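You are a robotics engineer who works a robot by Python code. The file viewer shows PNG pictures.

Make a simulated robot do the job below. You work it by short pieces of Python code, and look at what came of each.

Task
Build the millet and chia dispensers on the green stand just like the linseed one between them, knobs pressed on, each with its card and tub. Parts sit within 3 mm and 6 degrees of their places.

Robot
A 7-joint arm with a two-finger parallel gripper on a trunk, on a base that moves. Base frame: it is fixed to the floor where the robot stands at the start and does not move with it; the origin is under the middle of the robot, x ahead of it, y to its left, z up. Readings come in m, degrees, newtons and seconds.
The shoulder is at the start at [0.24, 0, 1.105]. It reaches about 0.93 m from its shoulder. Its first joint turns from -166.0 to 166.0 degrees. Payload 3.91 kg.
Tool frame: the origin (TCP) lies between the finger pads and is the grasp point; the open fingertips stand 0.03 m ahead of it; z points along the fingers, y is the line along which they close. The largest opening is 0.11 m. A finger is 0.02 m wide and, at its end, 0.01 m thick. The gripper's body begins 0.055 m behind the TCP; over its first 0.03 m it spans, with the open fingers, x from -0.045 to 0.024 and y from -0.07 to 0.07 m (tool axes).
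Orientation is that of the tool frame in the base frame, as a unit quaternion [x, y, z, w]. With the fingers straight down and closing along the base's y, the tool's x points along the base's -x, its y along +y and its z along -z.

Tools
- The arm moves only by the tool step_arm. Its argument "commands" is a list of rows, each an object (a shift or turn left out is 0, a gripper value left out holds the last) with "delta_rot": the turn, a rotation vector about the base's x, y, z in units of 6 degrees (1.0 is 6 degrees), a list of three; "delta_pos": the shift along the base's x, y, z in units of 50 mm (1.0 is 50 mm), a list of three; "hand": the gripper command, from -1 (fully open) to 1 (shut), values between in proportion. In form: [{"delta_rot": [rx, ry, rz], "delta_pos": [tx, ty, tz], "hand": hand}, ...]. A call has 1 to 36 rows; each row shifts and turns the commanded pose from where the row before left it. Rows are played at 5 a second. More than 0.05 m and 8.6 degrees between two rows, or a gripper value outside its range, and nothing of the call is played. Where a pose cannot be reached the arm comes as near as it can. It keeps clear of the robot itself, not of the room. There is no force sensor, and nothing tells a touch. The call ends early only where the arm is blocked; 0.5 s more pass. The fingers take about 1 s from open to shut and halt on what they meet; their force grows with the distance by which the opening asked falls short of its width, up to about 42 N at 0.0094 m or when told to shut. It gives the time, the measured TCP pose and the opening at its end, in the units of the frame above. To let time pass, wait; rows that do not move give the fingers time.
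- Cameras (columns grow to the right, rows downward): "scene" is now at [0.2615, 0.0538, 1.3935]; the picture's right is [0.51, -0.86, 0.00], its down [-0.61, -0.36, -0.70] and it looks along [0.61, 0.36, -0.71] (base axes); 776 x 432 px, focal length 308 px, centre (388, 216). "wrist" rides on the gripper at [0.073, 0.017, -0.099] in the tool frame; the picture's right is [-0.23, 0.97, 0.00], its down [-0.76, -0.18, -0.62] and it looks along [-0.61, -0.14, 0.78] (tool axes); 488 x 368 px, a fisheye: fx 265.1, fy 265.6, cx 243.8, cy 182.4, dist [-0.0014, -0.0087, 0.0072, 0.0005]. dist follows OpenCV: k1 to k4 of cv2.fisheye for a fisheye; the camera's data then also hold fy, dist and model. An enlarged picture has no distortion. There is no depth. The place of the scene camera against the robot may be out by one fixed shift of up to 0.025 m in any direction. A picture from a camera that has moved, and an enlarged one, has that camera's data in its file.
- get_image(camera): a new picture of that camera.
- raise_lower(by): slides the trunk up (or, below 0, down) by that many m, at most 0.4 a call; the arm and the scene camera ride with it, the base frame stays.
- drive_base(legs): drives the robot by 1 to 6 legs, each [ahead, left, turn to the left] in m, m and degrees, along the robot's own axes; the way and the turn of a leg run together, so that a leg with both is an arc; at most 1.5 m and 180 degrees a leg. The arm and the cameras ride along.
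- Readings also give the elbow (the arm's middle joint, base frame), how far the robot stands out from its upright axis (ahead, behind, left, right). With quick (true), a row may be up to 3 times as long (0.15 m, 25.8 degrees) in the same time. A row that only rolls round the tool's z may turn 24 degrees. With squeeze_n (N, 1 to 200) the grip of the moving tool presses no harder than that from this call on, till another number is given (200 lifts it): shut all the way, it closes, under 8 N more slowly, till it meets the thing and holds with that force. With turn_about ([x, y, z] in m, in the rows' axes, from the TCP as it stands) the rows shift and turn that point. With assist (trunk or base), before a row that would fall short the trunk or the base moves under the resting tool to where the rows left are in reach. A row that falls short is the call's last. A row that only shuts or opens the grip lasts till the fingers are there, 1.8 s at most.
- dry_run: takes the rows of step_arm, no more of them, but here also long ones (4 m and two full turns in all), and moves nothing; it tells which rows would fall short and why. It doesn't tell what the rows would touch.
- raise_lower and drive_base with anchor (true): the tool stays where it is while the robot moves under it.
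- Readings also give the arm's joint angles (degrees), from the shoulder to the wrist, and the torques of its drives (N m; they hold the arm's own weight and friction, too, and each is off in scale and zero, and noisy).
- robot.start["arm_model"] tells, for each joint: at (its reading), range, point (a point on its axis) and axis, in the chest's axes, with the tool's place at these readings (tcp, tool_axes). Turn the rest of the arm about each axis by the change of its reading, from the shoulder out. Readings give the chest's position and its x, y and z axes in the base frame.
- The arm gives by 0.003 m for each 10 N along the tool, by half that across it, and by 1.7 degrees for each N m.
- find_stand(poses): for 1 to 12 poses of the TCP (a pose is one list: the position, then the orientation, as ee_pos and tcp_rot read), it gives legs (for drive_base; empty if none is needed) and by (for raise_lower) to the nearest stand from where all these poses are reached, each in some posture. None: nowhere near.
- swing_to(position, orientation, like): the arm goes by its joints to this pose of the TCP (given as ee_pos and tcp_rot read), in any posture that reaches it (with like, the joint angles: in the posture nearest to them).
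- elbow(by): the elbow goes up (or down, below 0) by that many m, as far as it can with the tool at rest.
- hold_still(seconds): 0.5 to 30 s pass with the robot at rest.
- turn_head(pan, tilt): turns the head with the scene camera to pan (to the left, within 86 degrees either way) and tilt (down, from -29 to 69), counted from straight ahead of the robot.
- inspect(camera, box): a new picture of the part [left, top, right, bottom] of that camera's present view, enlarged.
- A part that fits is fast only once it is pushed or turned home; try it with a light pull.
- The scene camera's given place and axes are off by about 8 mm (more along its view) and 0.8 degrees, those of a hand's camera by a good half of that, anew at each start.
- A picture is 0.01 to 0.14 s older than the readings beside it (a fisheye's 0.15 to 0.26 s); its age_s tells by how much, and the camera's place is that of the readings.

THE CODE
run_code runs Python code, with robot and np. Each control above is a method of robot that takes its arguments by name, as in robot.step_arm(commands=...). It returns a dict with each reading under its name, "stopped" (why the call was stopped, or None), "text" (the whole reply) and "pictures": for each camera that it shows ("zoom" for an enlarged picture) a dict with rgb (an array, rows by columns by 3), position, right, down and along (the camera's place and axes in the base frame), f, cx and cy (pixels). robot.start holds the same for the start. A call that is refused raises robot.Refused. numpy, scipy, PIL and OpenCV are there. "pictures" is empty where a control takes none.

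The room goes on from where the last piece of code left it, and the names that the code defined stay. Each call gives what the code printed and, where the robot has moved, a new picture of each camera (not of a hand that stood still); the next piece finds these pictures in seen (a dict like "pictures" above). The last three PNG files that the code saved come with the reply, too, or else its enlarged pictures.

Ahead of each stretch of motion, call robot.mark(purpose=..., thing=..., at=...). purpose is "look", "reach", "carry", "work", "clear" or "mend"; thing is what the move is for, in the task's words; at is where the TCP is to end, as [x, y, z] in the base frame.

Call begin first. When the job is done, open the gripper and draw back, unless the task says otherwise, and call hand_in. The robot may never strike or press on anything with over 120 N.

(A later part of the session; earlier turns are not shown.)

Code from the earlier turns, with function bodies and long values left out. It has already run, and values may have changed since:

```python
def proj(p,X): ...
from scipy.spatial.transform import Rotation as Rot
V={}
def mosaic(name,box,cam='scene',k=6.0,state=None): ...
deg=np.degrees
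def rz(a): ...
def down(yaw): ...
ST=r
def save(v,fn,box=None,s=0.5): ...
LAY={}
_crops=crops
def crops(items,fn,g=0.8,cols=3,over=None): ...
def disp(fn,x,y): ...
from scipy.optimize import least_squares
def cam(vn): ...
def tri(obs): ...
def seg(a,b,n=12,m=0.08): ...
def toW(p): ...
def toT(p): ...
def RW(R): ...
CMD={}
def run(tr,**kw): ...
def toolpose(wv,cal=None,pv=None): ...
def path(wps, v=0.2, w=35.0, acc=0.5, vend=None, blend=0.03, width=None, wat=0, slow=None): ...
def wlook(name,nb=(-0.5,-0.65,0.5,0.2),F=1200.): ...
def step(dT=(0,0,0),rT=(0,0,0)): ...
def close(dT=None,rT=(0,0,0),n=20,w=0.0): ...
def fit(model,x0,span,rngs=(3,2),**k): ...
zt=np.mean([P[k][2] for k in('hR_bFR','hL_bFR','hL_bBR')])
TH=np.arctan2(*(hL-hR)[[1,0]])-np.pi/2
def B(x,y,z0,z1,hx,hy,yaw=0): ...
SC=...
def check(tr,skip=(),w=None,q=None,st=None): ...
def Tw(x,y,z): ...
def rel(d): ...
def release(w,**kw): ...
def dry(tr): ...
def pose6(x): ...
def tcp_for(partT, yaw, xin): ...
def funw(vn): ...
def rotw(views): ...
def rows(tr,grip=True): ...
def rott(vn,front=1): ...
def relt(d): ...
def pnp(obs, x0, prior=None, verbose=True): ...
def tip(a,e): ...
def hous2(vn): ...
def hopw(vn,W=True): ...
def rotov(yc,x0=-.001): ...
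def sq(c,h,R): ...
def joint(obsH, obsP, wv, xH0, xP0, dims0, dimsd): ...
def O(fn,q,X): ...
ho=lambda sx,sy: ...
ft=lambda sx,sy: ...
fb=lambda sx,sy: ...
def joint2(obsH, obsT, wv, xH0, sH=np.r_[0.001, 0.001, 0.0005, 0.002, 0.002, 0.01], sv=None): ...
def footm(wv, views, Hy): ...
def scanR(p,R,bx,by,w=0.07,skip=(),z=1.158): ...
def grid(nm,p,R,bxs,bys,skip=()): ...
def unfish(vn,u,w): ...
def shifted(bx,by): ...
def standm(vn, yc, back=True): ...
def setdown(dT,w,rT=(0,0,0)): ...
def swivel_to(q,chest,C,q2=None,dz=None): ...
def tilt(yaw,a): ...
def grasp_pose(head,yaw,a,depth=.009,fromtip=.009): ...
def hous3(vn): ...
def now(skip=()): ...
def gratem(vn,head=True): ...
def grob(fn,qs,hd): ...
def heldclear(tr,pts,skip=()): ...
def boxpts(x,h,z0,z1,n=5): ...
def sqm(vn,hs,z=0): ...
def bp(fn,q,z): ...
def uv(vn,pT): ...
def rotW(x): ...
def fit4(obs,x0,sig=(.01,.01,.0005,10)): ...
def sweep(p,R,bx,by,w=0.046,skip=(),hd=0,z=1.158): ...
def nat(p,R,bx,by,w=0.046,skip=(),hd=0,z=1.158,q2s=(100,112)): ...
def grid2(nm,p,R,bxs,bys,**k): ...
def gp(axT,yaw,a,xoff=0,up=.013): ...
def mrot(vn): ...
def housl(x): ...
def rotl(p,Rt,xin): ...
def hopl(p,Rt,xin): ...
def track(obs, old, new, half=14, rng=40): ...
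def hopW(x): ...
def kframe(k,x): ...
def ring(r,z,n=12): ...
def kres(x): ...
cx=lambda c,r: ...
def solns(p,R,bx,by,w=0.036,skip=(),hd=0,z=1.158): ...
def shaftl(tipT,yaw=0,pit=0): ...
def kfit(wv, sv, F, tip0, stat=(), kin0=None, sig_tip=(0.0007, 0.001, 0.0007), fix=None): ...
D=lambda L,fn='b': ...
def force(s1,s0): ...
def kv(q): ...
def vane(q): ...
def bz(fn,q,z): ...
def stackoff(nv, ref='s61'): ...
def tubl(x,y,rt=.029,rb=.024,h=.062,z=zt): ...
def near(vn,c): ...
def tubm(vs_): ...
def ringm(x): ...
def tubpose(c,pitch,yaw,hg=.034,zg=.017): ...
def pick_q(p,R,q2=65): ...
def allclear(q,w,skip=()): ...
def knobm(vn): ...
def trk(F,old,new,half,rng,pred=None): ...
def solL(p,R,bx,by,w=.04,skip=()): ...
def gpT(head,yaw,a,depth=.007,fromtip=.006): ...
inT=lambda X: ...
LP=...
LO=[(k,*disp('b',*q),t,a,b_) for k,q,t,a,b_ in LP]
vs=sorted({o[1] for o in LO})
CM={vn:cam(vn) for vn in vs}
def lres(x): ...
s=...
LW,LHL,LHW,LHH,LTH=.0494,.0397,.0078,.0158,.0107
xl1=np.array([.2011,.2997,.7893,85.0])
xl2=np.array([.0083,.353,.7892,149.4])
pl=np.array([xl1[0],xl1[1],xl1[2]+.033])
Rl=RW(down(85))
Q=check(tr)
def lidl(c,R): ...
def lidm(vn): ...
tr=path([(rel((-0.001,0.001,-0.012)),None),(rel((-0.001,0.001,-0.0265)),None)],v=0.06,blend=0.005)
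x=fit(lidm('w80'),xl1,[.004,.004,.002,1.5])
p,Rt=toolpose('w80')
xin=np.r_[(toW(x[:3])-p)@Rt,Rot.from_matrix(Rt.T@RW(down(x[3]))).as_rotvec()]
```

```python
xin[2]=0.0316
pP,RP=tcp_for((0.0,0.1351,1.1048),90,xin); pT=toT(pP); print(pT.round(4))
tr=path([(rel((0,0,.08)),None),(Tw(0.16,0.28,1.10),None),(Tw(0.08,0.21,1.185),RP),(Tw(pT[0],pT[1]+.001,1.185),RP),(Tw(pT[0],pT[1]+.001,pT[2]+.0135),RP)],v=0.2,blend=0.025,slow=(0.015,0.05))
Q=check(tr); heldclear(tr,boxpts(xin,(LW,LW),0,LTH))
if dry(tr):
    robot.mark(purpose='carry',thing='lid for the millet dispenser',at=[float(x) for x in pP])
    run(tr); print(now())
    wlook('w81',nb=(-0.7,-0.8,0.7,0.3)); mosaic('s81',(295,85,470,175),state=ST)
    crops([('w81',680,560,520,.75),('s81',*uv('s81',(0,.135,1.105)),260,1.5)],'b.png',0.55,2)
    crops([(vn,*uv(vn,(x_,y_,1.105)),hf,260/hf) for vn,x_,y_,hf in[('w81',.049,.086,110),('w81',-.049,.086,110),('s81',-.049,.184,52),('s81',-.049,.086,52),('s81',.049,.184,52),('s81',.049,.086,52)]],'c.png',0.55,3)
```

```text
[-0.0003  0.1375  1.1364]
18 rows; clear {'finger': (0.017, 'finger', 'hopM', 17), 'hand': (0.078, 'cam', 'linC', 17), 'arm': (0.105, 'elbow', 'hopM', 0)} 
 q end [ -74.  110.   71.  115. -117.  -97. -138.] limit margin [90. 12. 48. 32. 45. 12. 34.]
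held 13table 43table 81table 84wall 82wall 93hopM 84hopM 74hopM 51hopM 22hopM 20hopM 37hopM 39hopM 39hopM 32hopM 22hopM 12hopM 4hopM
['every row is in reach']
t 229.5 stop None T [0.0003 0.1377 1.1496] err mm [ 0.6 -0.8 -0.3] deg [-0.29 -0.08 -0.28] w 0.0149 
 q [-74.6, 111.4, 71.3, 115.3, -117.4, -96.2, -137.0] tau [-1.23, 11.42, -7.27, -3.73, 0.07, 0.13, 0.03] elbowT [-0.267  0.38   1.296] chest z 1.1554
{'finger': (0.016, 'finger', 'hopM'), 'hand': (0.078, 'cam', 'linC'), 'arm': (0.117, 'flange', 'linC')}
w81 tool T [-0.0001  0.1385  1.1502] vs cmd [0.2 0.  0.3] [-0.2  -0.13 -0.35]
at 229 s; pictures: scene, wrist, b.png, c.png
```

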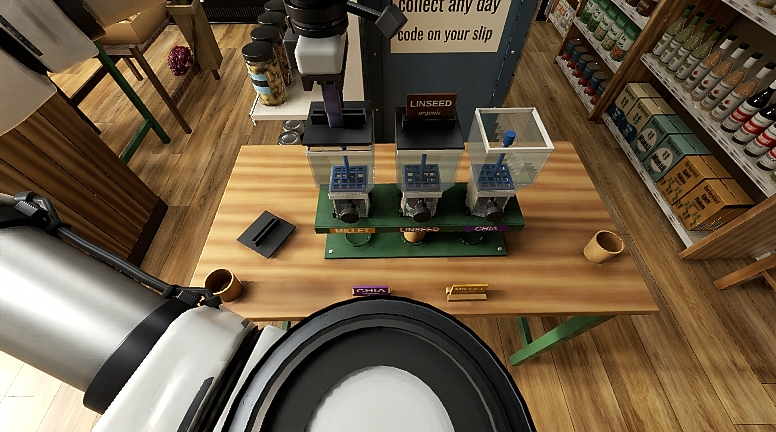

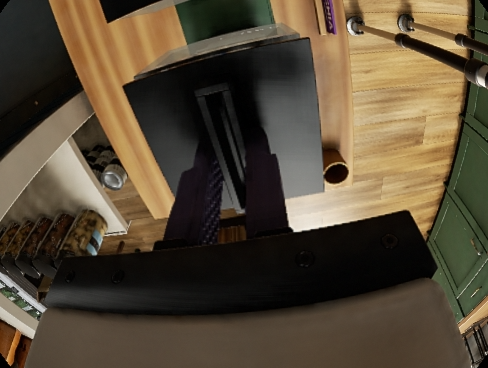

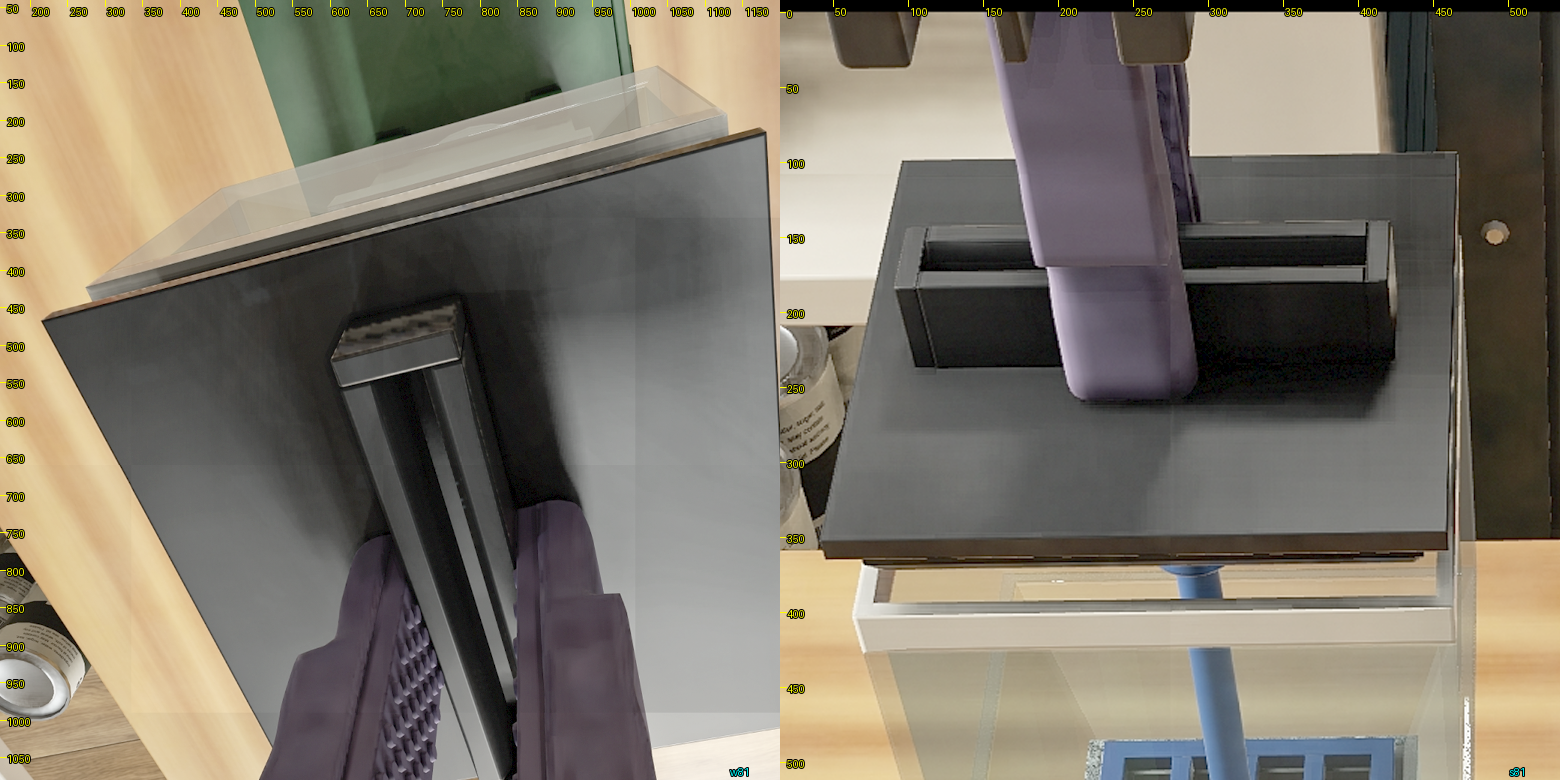

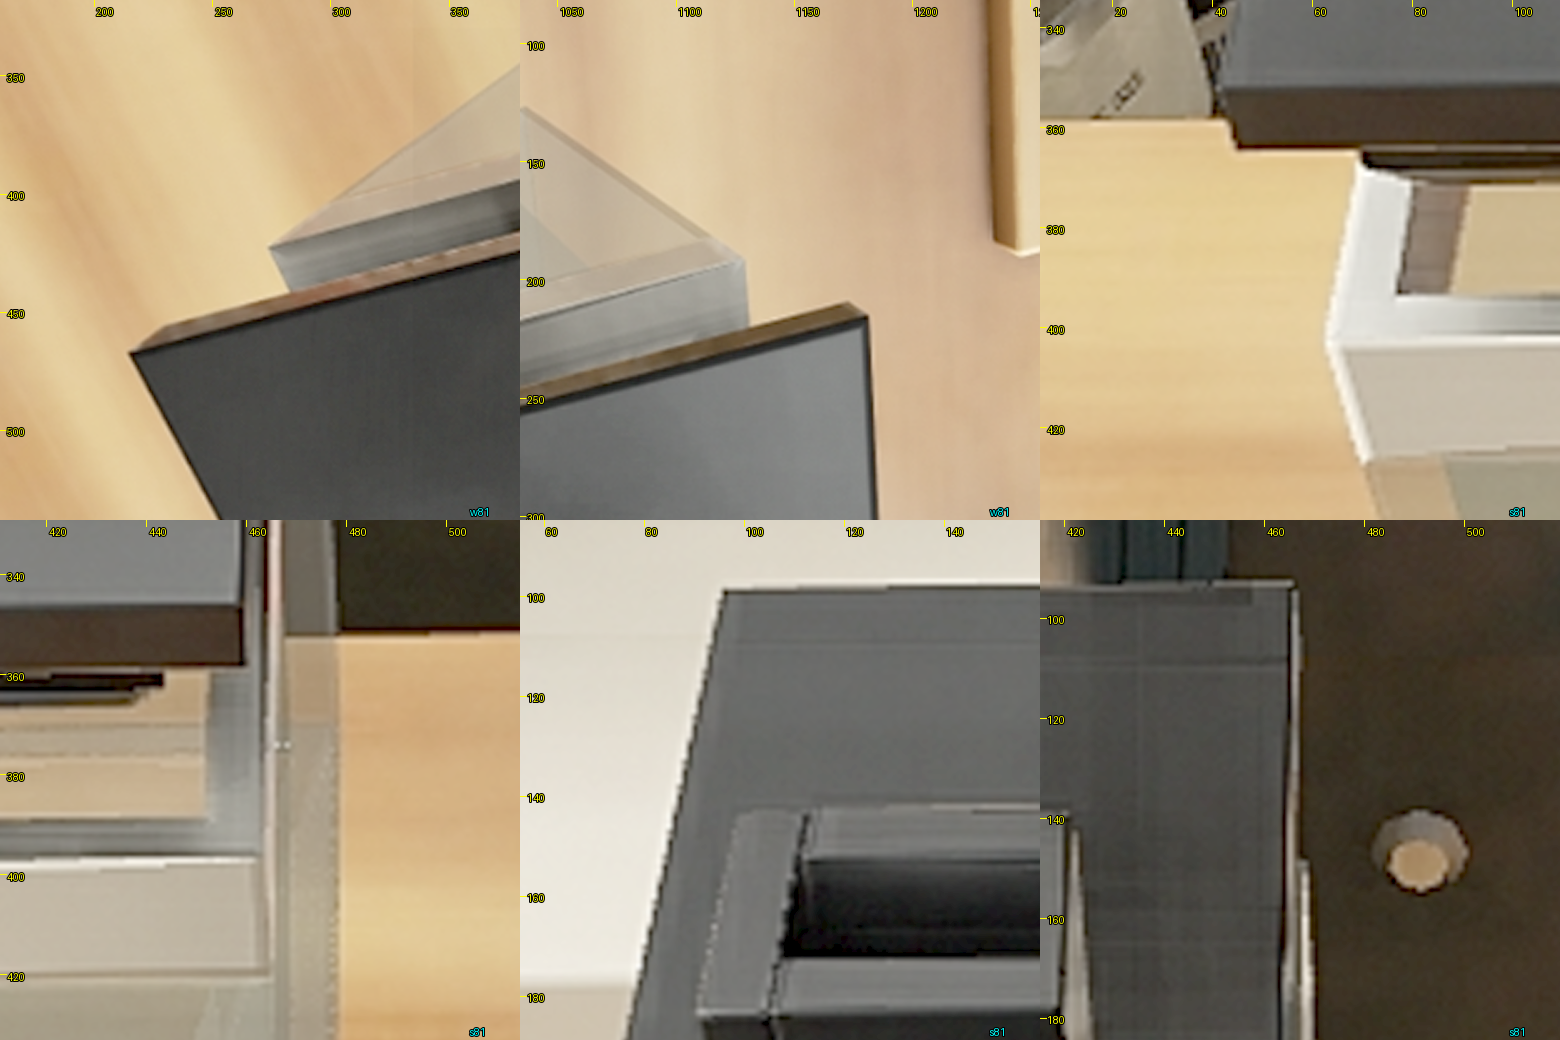

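```python
import inspect as _i
c_,R_=pose6(xin); inT=lambda X,c=c_,R=R_: c+R@np.array(X,float)
obsH=[O('c',(270,247),[-.049,-.049,0]),O('c',(743,259),[.049,-.049,0]),O('c',(1328,347),[.049,.049,0]),O('c',(259,857),[.049,-.049,0])]
obsT=[O('c',(130,353),inT([LW,-LW,0])),O('c',(868,318),inT([LW,LW,0])),O('c',(1221,88),inT([-LW,LW,0])),O('c',(243,604),inT([LW,LW,0])),O('c',(724,590),inT([-LW,-LW,0])),O('c',(1296,583),inT([LW,-LW,0]))]
print(LAY['c'])
x=joint2(obsH,obsT,'w81',np.r_[0,.1351,1.100,0,0,0],sv='s81')
p,R=toolpose('w81'); print('lid T',toT(p+R@c_).round(4), deg(Rot.from_matrix(R@R_@RW(down(90)).T).as_rotvec()@rz(TH)).round(2))
print(xin)
```

```text
([('w81', np.float64(270.0342916091637), np.float64(427.9176255969767), 110, 2.3636363636363638), ('w81', np.float64(1143.9511093940184), np.float64(191.58265136336627), 110, 2.3636363636363638), ('s81', np.float64(57.42272285831302), np.float64(386.46460306102426), 52, 5.0), ('s81', np.float64(462.66225451391404), np.float64(381.06701638696427), 52, 5.0), ('s81', np.float64(107.16209277306763), np.float64(136.7553245485824), 52, 5.0), ('s81', np.float64(467.08482813422813), np.float64(132.3725989583628), 52, 5.0)], 3, 520)
H [0.0001 0.1348 1.1   ] [-0.07 -0.05 -0.01] pv [-0.7 -0.2 -1.3] [-0.05  0.04  0.03] 
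 res [ 0.7  0.1 -0.1  0.7  0.4 -1.2  2.3  0.4  2.8  1.5 -4.1  3.9 -1.  -0.4 -0.8  0.4 -0.3 -0.3 -0.8  0.8]
lid T [-0.0006  0.1357  1.1172] [-0.25 -0.09 -0.32]
[ 0.002385   -0.0001858   0.0316     -0.00357183 -0.00117069  0.00010308]
at 229 s; pictures: none, as the robot has not moved
```

View c.png

```text
The path c.png is not an absolute path, it should start with `/`. Maybe you meant /c.png?
```

```python
import os; print(os.getcwd())
s0=ST
robot.mark(purpose='carry',thing='millet lid',at=list(rel((0.0006,-0.0008,-0.0122))))
tr=[step((0.0006,-0.0008,-0.004)),step((0.0006,-0.0008,-0.0085)),step((0.0006,-0.0008,-0.0118))]
r=run(tr); print(force(ST,s0))
p,R=wlook('w82'); print('lid T',toT(p+R@c_).round(4))
```

```text
/workdir/runs/start0
t 230.5 stop None T [0.0002 0.1368 1.1378] err mm [-0.1 -0.9 -0.3] deg [-0.29 -0.08 -0.28] w 0.0149 
 q [-74.5, 110.5, 72.4, 116.4, -116.2, -95.2, -137.5] tau [-1.31, 11.88, -7.46, -3.66, -0.04, 0.11, 0.0] elbowT [-0.265  0.38   1.293] chest z 1.1554
[-0.5 -0.1  1. ]
w82 tool T [0.001  0.1382 1.1379] vs cmd [ 0.7  0.5 -0.2] [-0.19 -0.21 -0.41]
lid T [0.0013 0.1357 1.1063]
at 231 s; pictures: scene, wrist, 1726_zoom.png, 1727_zoom.png, 1728_zoom.png
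```

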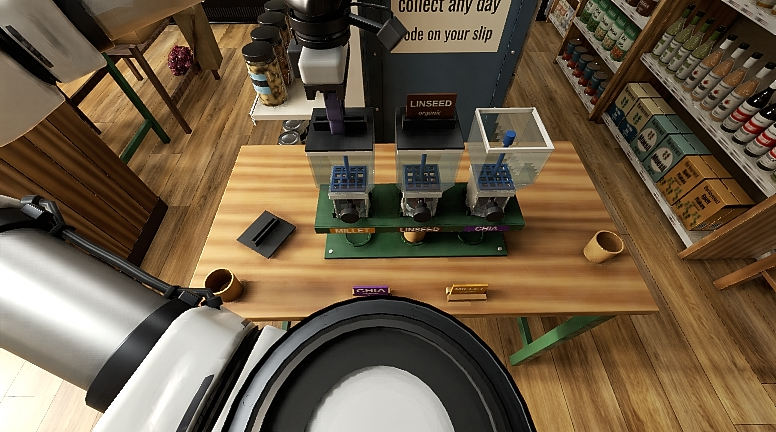

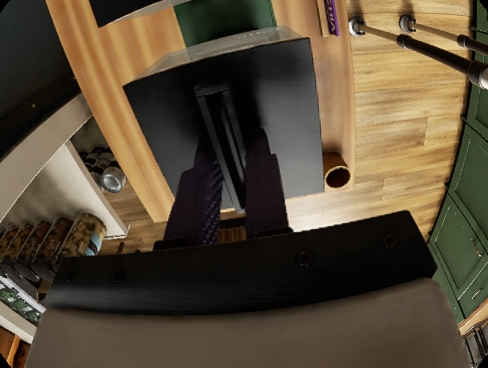

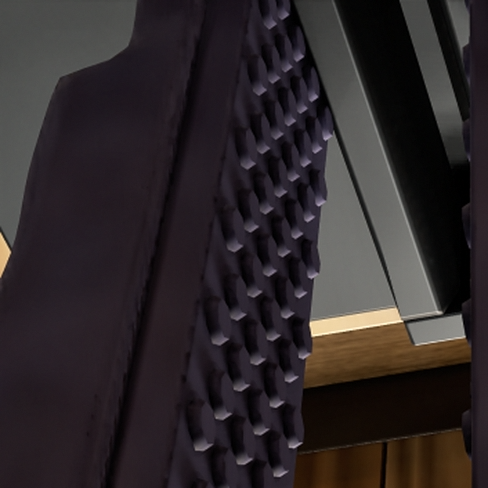

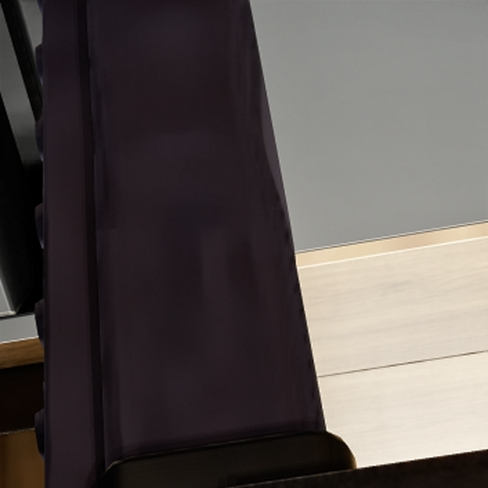

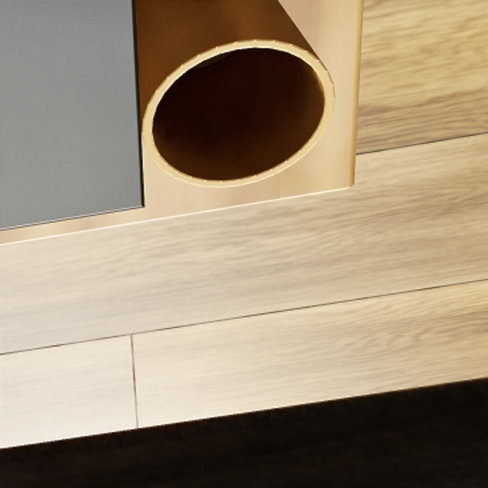

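```python
r=robot.inspect(camera='scene',box=[290,95,390,170])
from PIL import Image
Image.fromarray(r['pictures']['zoom']['rgb']).save('a.png')
```

```text
at 231 s; pictures: a.png
```

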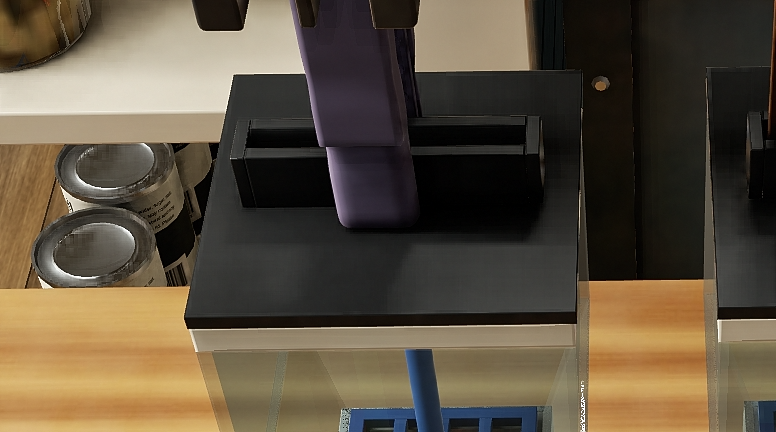

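```python
robot.mark(purpose='clear',thing='millet lid',at=list(rel((0,0,-0.001))))
r=setdown((0,0,-0.001),0.036)
r=robot.inspect(camera='scene',box=[290,95,390,170])
Image.fromarray(r['pictures']['zoom']['rgb']).save('a.png')
print(SC.keys()); print(xl2)
```

```text
t 231.4 stop None T [0.0002 0.1374 1.136 ] err mm [-0.1 -0.3 -1.1] deg [-0.29 -0.08  0.29] w 0.0364 
 q [-74.5, 110.6, 72.6, 116.4, -116.1, -95.1, -138.0] tau [-1.66, 11.63, -7.3, -3.38, -0.03, 0.17, -0.04] elbowT [-0.265  0.38   1.293] chest z 1.1554
dict_keys(['table', 'plate', 'deck', 'wall', 'postL', 'postR', 'linH', 'linK', 'lin', 'linC', 'lid2', 'tubL', 'tubR', 'cardC', 'cardM', 'houC', 'hopC', 'houM', 'door', 'shelf', 'hopM', 'knobC', 'tubN', 'holdC', 'holdM', 'knobM'])
[  0.0083   0.353    0.7892 149.4   ]
at 231 s; pictures: scene, wrist, a.png
```

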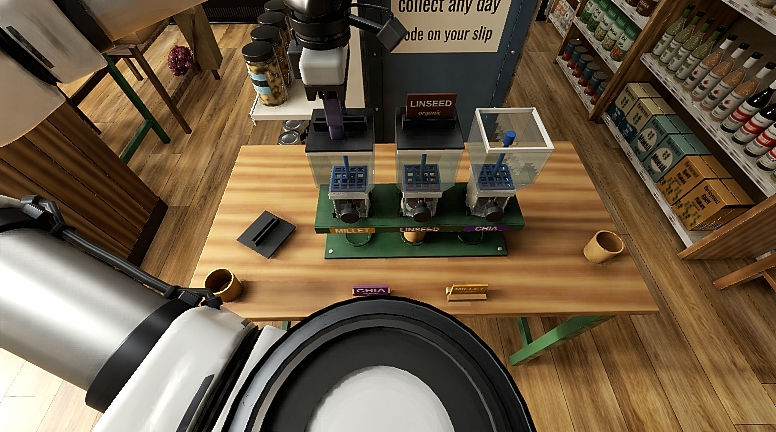

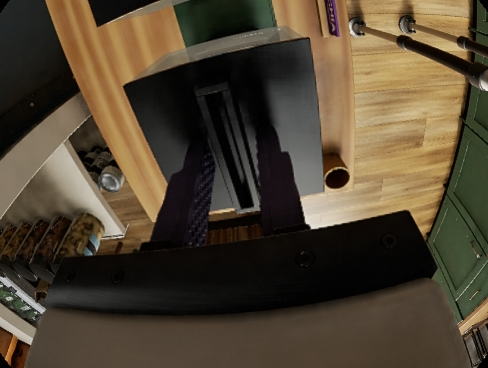

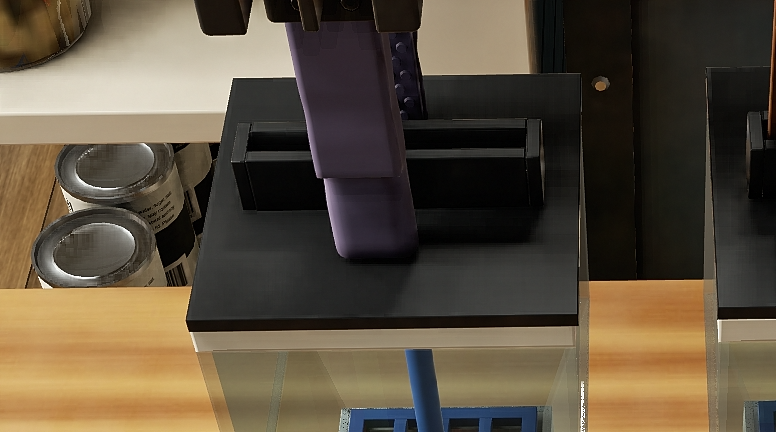

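```python
SC['lidM']=B(0,.135,1.10,1.105,.0494,.0494); SC['lidMh']=B(0,.135,1.105,1.121,.008,.04)
pk=np.array([xl2[0],xl2[1],xl2[2]+.033]); yk=59.4
tr=path([(rel((0,0,.035)),None),(Tw(0.005,0.29,1.175),RW(down(75))),(Tw(pk[0],pk[1],1.0),RW(down(yk))),(Tw(*(pk+[0,0,.035])),RW(down(yk)))],v=0.25,blend=0.04,width=0.10,wat=0.12)
Q=check(tr,skip=('lid2','lidM','lidMh')); print(dry(tr))
print([ (toT(t[0]).round(3).tolist(), round(t[2],3)) for t in tr[:8]])
chest=np.array(ST['chest position']); C=np.array(ST['chest axes']).T
print([allclear(q,t[2],skip=('lid2',))[0] for q,t in zip(Q,tr)])
# follow-on
save_=dict(CMD); CMD['p'],CMD['R'],CMD['w']=Tw(*pk),RW(down(yk)),0.079
tr2=path([(Tw(pk[0],pk[1],1.0),None),(Tw(0,0.27,1.225),RW(down(40))),(Tw(0,-0.10,1.225),RW(down(0))),(Tw(0,-.134,1.16),RW(down(0)))],v=0.25,blend=0.04)
Q2=check(tr2,skip=('lid2',),q=Q[-1]); CMD.update(save_)
print(deg(Q2[::3]).round(0))
```

```text
13 rows; clear {'finger': (0.015, 'finger', 'hopM', 0), 'hand': (0.077, 'cam', 'linC', 0), 'arm': (0.115, 'flange', 'linC', 0)} 
 q end [-89.  81.  97. 104. -80. -86. -77.] limit margin [75. 12. 50. 32. 46. 10. 35.]
['every row is in reach']
True
[([0.0, 0.138, 1.148], 0.036), ([0.001, 0.153, 1.164], 0.036), ([0.002, 0.191, 1.173], 0.1), ([0.003, 0.239, 1.174], 0.1), ([0.005, 0.281, 1.165], 0.1), ([0.006, 0.306, 1.131], 0.1), ([0.007, 0.322, 1.086], 0.1), ([0.008, 0.339, 1.04], 0.1)]
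[(10, 'finger', 'lidMh'), (18, 'finger', 'lidMh'), (39, 'finger', 'lidM'), (55, 'finger', 'lidM'), (81, 'finger', 'lidM'), (94, 'finger', 'hopM'), (93, 'cam', 'lidM'), (79, 'cam', 'lidM'), (83, 'cam', 'hopM'), (87, 'cam', 'hopM'), (68, 'finger', 'tubL'), (59, 'finger', 'tubL'), (49, 'finger', 'table')]
20 rows; clear {'finger': (0.025, 'finger', 'table', 0), 'hand': (0.063, 'body', 'linC', 19), 'arm': (0.116, 'flange', 'deck', 0)} 
 q end [ -32.  114.   76.  106. -117.  -96.  -79.] limit margin [75.  7. 48. 39. 42.  4. 93.]
[[ -89.   79.   99.  103.  -78.  -84.  -76.]
 [ -89.   88.   87.  106.  -89.  -93.  -77.]
 [ -87.   98.   74.  106. -103. -103.  -74.]
 [ -80.  108.   63.  102. -114. -111.  -70.]
 [ -67.  111.   62.  108. -120. -108.  -75.]
 [ -47.  116.   66.  106. -122. -104.  -77.]
 [ -33.  115.   75.  105. -118.  -97.  -79.]]
at 231 s; pictures: scene, wrist
```

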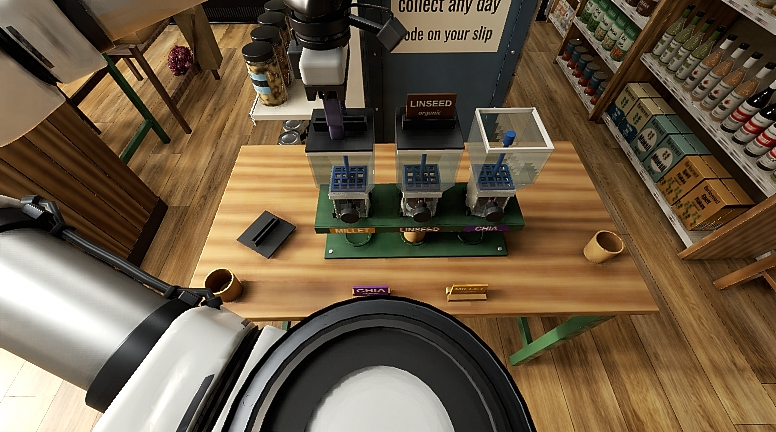

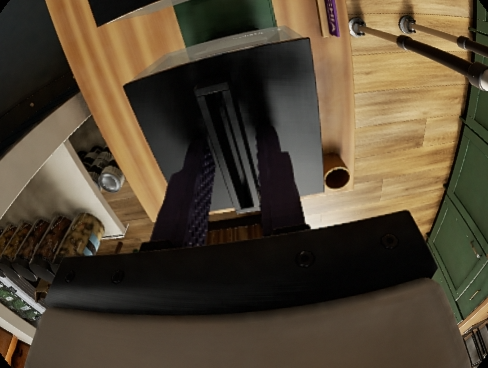

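```python
robot.mark(purpose='reach',thing='chia lid',at=list(Tw(*pk)))
r=run(tr)
p,R=wlook('w83')
mosaic('s83',(200,80,580,300),state=ST)
print(now(skip=('lid2',)))
x=fit(lidm('w83'),xl2,[.004,.004,.0005,2.]); print(x)
```

```text
t 234.4 stop None T [0.0105 0.3532 0.8579] err mm [2.2 0.2 0.7] deg [ 0.04 -0.11  0.17] w 0.0999 
 q [-88.6, 82.2, 97.9, 103.5, -80.5, -84.2, -76.8] tau [-1.55, 15.48, -8.33, 1.13, -0.05, 0.05, -0.06] elbowT [-0.343  0.425  1.106] chest z 1.1586
w83 tool T [0.0102 0.3545 0.8578] vs cmd [1.9 1.5 0.6] [ 0.04 -0.12  0.12]
{'finger': (0.049, 'finger', 'table'), 'hand': (0.082, 'cam', 'deck'), 'arm': (0.125, 'wrist', 'hopM')}
score 0.89 {'w83': (0.49, 0.72)} [  0.0082   0.3539   0.7892 149.3256]
[  0.00816479   0.35394362   0.78918446 149.32562125]
at 234 s; pictures: scene, wrist, 1764_zoom.png, 1765_zoom.png, 1766_zoom.png
```

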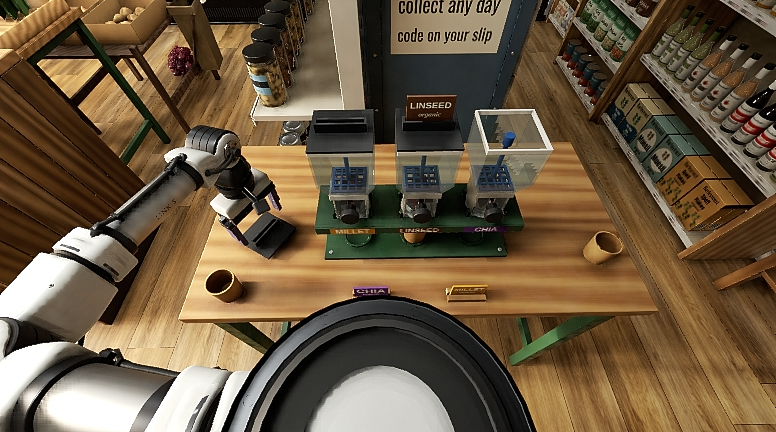

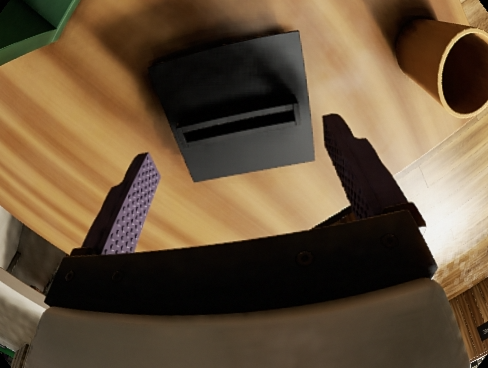

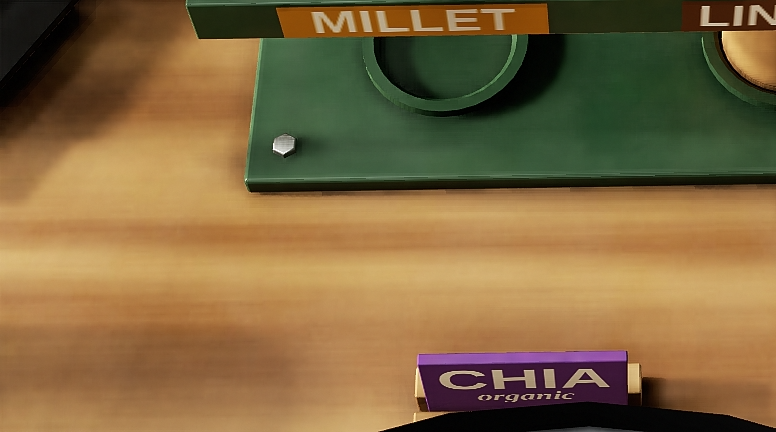

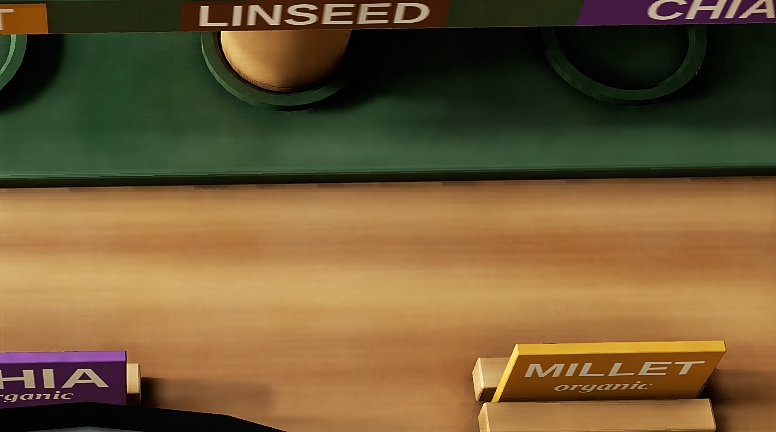

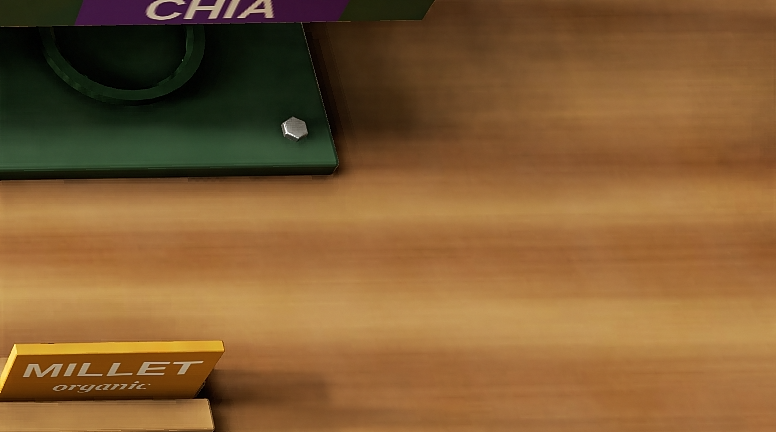

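```python
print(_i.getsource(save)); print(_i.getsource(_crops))
xl2=x.copy()
u,v=uv('w83',[xl2[0],xl2[1],xl2[2]+.008])
crops([('w83',u,v,420,1.3)],'a.png',0.55,1,over=lidm('w83')(xl2))
```

```text
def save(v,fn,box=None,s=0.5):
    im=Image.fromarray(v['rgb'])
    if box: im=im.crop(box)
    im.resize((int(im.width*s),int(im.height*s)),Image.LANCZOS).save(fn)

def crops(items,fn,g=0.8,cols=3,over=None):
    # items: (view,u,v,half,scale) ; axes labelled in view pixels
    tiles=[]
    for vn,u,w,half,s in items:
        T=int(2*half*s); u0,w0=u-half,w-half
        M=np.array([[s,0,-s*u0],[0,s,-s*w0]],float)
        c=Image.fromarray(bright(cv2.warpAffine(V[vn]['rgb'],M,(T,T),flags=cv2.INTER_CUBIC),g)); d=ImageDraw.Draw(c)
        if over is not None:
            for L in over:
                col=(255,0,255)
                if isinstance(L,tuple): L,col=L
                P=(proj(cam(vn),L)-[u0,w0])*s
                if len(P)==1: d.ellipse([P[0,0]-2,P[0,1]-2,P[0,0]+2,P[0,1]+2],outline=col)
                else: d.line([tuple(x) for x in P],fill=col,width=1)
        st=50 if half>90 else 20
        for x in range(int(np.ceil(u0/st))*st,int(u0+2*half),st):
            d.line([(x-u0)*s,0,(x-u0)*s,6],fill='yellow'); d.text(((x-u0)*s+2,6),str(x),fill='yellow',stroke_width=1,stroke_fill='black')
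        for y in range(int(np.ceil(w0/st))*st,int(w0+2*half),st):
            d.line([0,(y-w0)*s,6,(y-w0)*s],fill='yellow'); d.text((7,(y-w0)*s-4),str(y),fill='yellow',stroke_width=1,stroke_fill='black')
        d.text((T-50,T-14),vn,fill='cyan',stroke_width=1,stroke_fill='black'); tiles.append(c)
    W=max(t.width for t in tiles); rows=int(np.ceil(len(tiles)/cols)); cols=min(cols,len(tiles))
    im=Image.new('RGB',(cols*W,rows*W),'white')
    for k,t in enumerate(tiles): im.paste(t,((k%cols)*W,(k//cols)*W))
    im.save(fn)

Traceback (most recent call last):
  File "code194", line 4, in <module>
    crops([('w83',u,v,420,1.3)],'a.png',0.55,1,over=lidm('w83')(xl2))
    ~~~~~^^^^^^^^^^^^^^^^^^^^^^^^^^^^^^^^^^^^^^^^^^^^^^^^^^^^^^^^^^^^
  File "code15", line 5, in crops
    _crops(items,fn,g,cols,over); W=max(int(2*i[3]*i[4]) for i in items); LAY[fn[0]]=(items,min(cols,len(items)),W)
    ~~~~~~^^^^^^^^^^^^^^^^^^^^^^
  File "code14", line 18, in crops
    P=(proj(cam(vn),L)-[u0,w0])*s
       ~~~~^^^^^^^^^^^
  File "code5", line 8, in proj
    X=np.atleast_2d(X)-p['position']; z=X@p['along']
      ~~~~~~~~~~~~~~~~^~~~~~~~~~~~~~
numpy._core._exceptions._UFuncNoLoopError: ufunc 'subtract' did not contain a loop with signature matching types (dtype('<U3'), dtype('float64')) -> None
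at 234 s; pictures: none, as the robot has not moved
```

```python
crops([('w83',u,v,420,1.3)],'a.png',0.55,1,over=[l for _,l in lidm('w83')(xl2)])
```

```text
at 234 s; pictures: a.png
```

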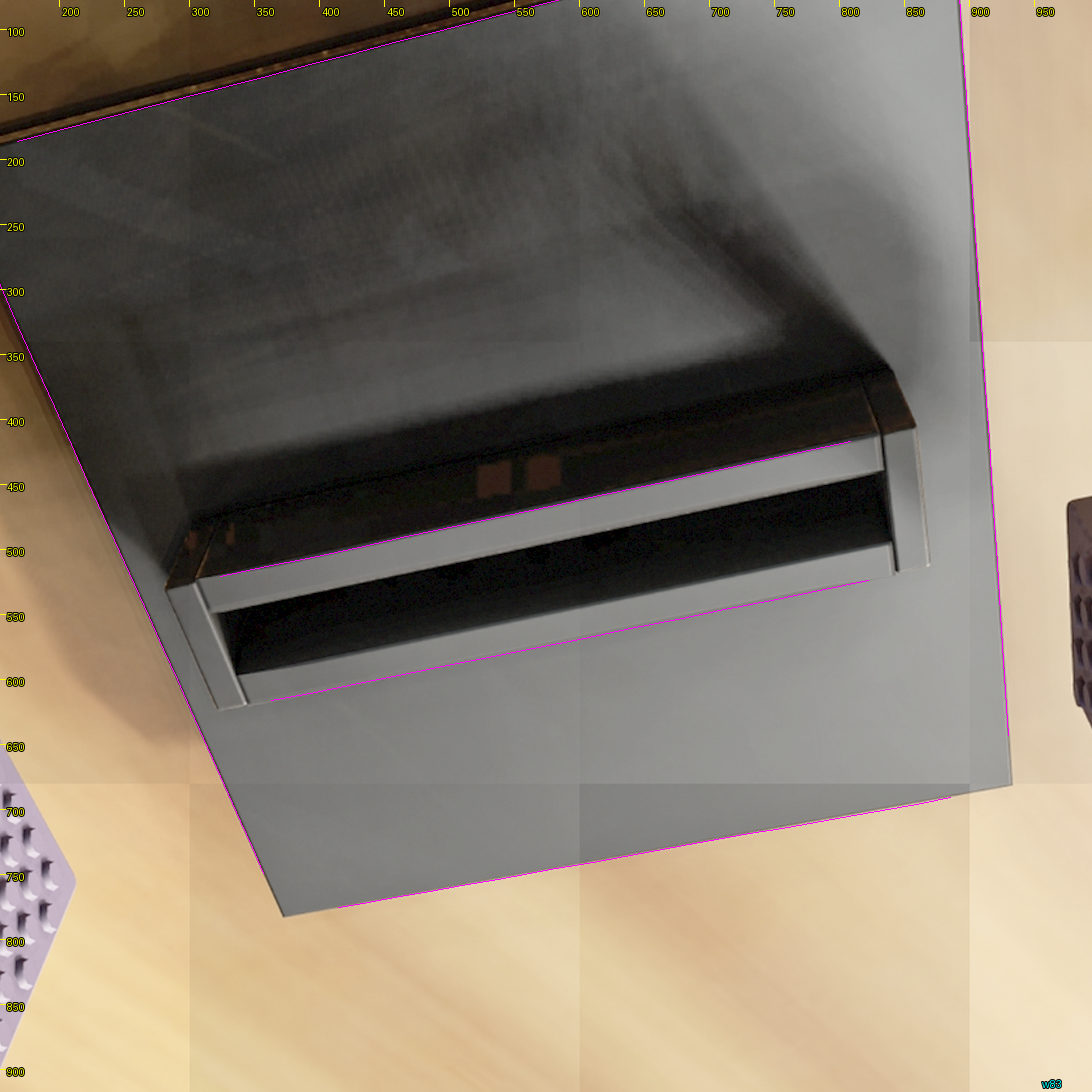

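```python
tr=path([(rel((-0.002,-0.0006,-0.012)),None),(rel((-0.002,-0.0006,-0.0352)),None)],v=0.08,blend=0.005,slow=(0.008,0.025))
r=run(tr)
r=close(n=22)
p,R=wlook('w84')
x=fit(lidm('w84'),xl2,[.003,.003,.0005,2.]); print(x)
Rl=RW(down(x[3])); cl=toW(x[:3]); print('in hand',(R.T@(cl-p)).round(4),deg(Rot.from_matrix(R.T@Rl).as_rotvec()).round(2))
```

```text
t 235.9 stop None T [0.0058 0.3531 0.8204] err mm [-0.5  0.7 -1.6] deg [ 0.09 -0.21  0.17] w 0.0999 
 q [-88.9, 79.2, 100.8, 102.6, -76.9, -82.0, -76.6] tau [-0.75, 14.4, -7.89, 0.96, -0.04, 0.13, 0.03] elbowT [-0.346  0.426  1.083] chest z 1.1587
t 237.3 stop None T [0.0058 0.3531 0.8205] err mm [-0.5  0.7 -1.5] deg [ 0.04 -0.11  0.17] w 0.0789 
 q [-89.0, 79.2, 100.7, 102.6, -76.9, -82.0, -76.6] tau [-1.11, 14.8, -8.2, 1.2, -0.04, 0.03, -0.02] elbowT [-0.346  0.426  1.083] chest z 1.1586
w84 tool T [0.0067 0.3534 0.8209] vs cmd [ 0.4  1.  -1.1] [ 0.07 -0.09  0.12]
score 0.83 {'w84': (0.36, 0.63)} [  0.0084   0.3559   0.7901 149.5697]
[  0.00842046   0.35592644   0.79010246 149.56971031]
in hand [-0.003  -0.0002  0.0308] [ -0.11   0.05 -90.05]
at 237 s; pictures: scene, wrist, 1780_zoom.png, 1781_zoom.png, 1782_zoom.png
```

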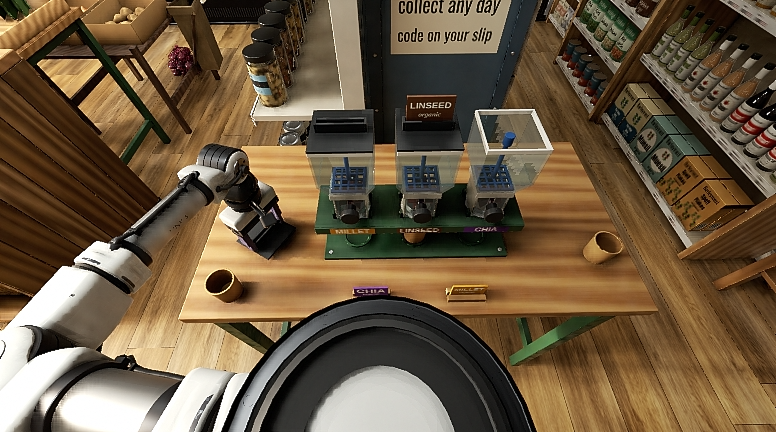

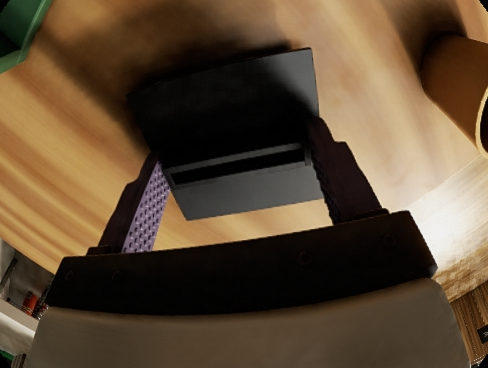

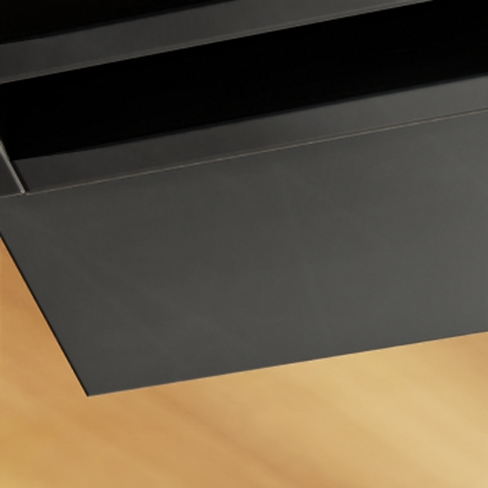

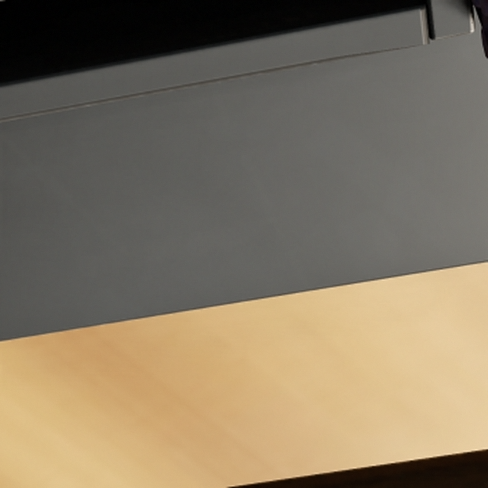

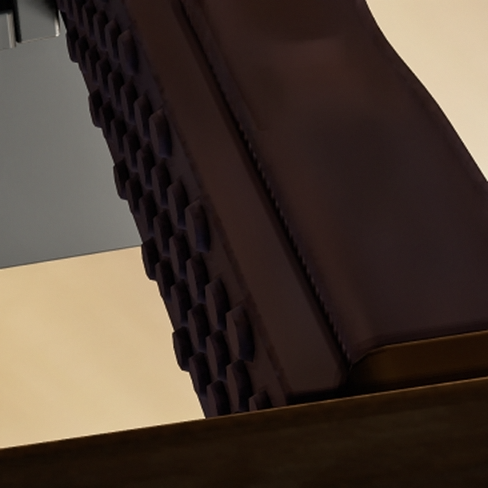

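```python
xin=np.r_[R.T@(cl-p),Rot.from_matrix(R.T@Rl).as_rotvec()]
pc,Rc=tcp_for((0.0006,-0.1336,1.1048+.0155),90,xin); print(toT(pc))
p0=toT(CMD['p'])
tr=path([(Tw(p0[0],p0[1],1.0),None),(Tw(0,0.30,1.205),RW(down(45))),(Tw(0,0.12,1.228),RW(down(22))),(Tw(0,-0.115,1.228),Rc),(pc+[0,0,.04],Rc),(pc,Rc)],v=0.25,blend=0.03,slow=(0.012,0.04))
Q=check(tr,skip=('lid2',),w=0.08); dry(tr)
heldclear(tr,boxpts(xin,(LW,LW),0,LTH),skip=('lid2',))
print(deg(Q[::3]).round(0))
```

```text
[-0.00243056 -0.13341772  1.1511413 ]
23 rows; clear {'finger': (0.018, 'finger', 'hopC', 22), 'hand': (0.055, 'body', 'linC', 22), 'arm': (0.115, 'flange', 'deck', 0)} 
 q end [ -33.  114.   77.  107. -117.  -94.  -80.] limit margin [74.  6. 47. 39. 41.  5. 92.]
['every row is in reach']
held 12table 42table 67tubL 76deck 93deck 88hopM 76hopM 63hopM 64lidMh 53lidMh 52lidMh 58lidMh 36linC 23linC 23linC 23linC 23linC 24linC 36linC 36hopC 21hopC 13hopC 6hopC
[[ -89.   80.  100.  103.  -78.  -83.  -77.]
 [ -90.   89.   89.  106.  -89.  -92.  -78.]
 [ -88.   99.   75.  105. -102. -102.  -74.]
 [ -82.  107.   65.  102. -113. -110.  -70.]
 [ -69.  111.   62.  108. -120. -108.  -73.]
 [ -50.  116.   65.  106. -123. -103.  -76.]
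 [ -34.  117.   73.  103. -121.  -99.  -77.]
 [ -33.  115.   76.  107. -117.  -95.  -79.]]
at 237 s; pictures: scene, wrist
```

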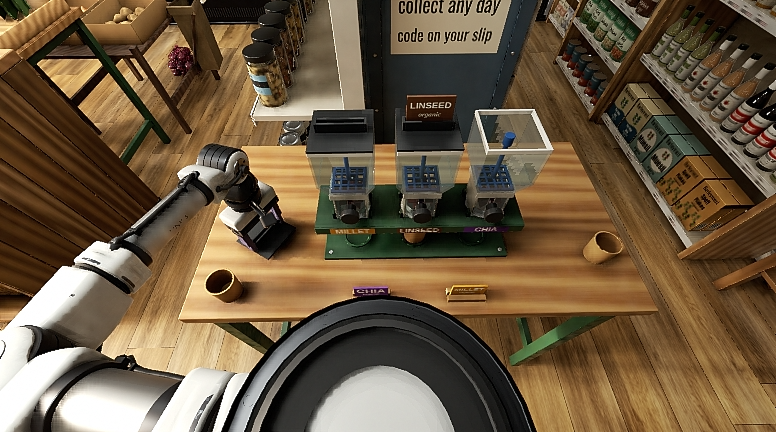

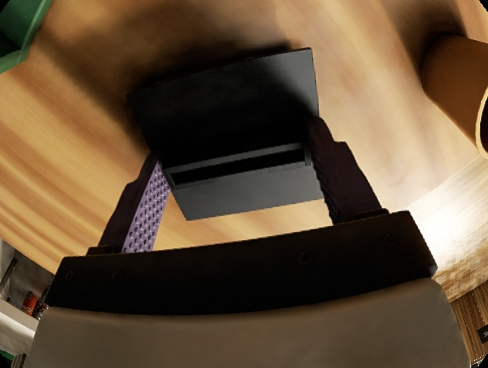

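```python
robot.mark(purpose='carry',thing='chia lid',at=list(pc-[0,0,.0155]))
r=run(tr)
p,R=wlook('w85',nb=(-0.65,-0.68,0.55,0.25))
mosaic('s85',(440,90,580,180),state=ST)
c_,R_=pose6(xin); inT=lambda X,c=c_,R=R_: c+R@np.array(X,float)
print('lid T',toT(p+R@c_).round(4))
it=[]
for X,Y in[(.049,-.049),(.049,.049)]:
    u,v=uv('w85',[X+.0006,Y-.1336,1.108]); it.append(('w85',u,v,110,260/110))
for X,Y in[(-.049,.049),(-.049,-.049),(.049,.049),(.049,-.049)]:
    u,v=uv('s85',[X+.0006,Y-.1336,1.11]); it.append(('s85',u,v,52,5.))
crops(it,'c.png',0.6,3)
save(V['w85'],'a.png',s=.7); save(V['s85'],'b.png',s=1.2)
```

```text
t 242.4 stop None T [-0.0017 -0.1335  1.1512] err mm [ 0.7 -0.1  0.1] deg [ 0.01 -0.12 -0.05] w 0.0789 
 q [-32.1, 111.0, 74.7, 107.3, -114.5, -97.3, -81.0] tau [-1.33, 12.95, -7.51, -3.22, -0.03, 0.11, -0.06] elbowT [-0.09   0.213  1.295] chest z 1.1573
w85 tool T [-0.0012 -0.1321  1.1515] vs cmd [1.2 1.3 0.4] [ 0.01 -0.21  0.03]
lid T [ 0.0019 -0.1323  1.1207]
at 242 s; pictures: scene, wrist, c.png, a.png, b.png
```

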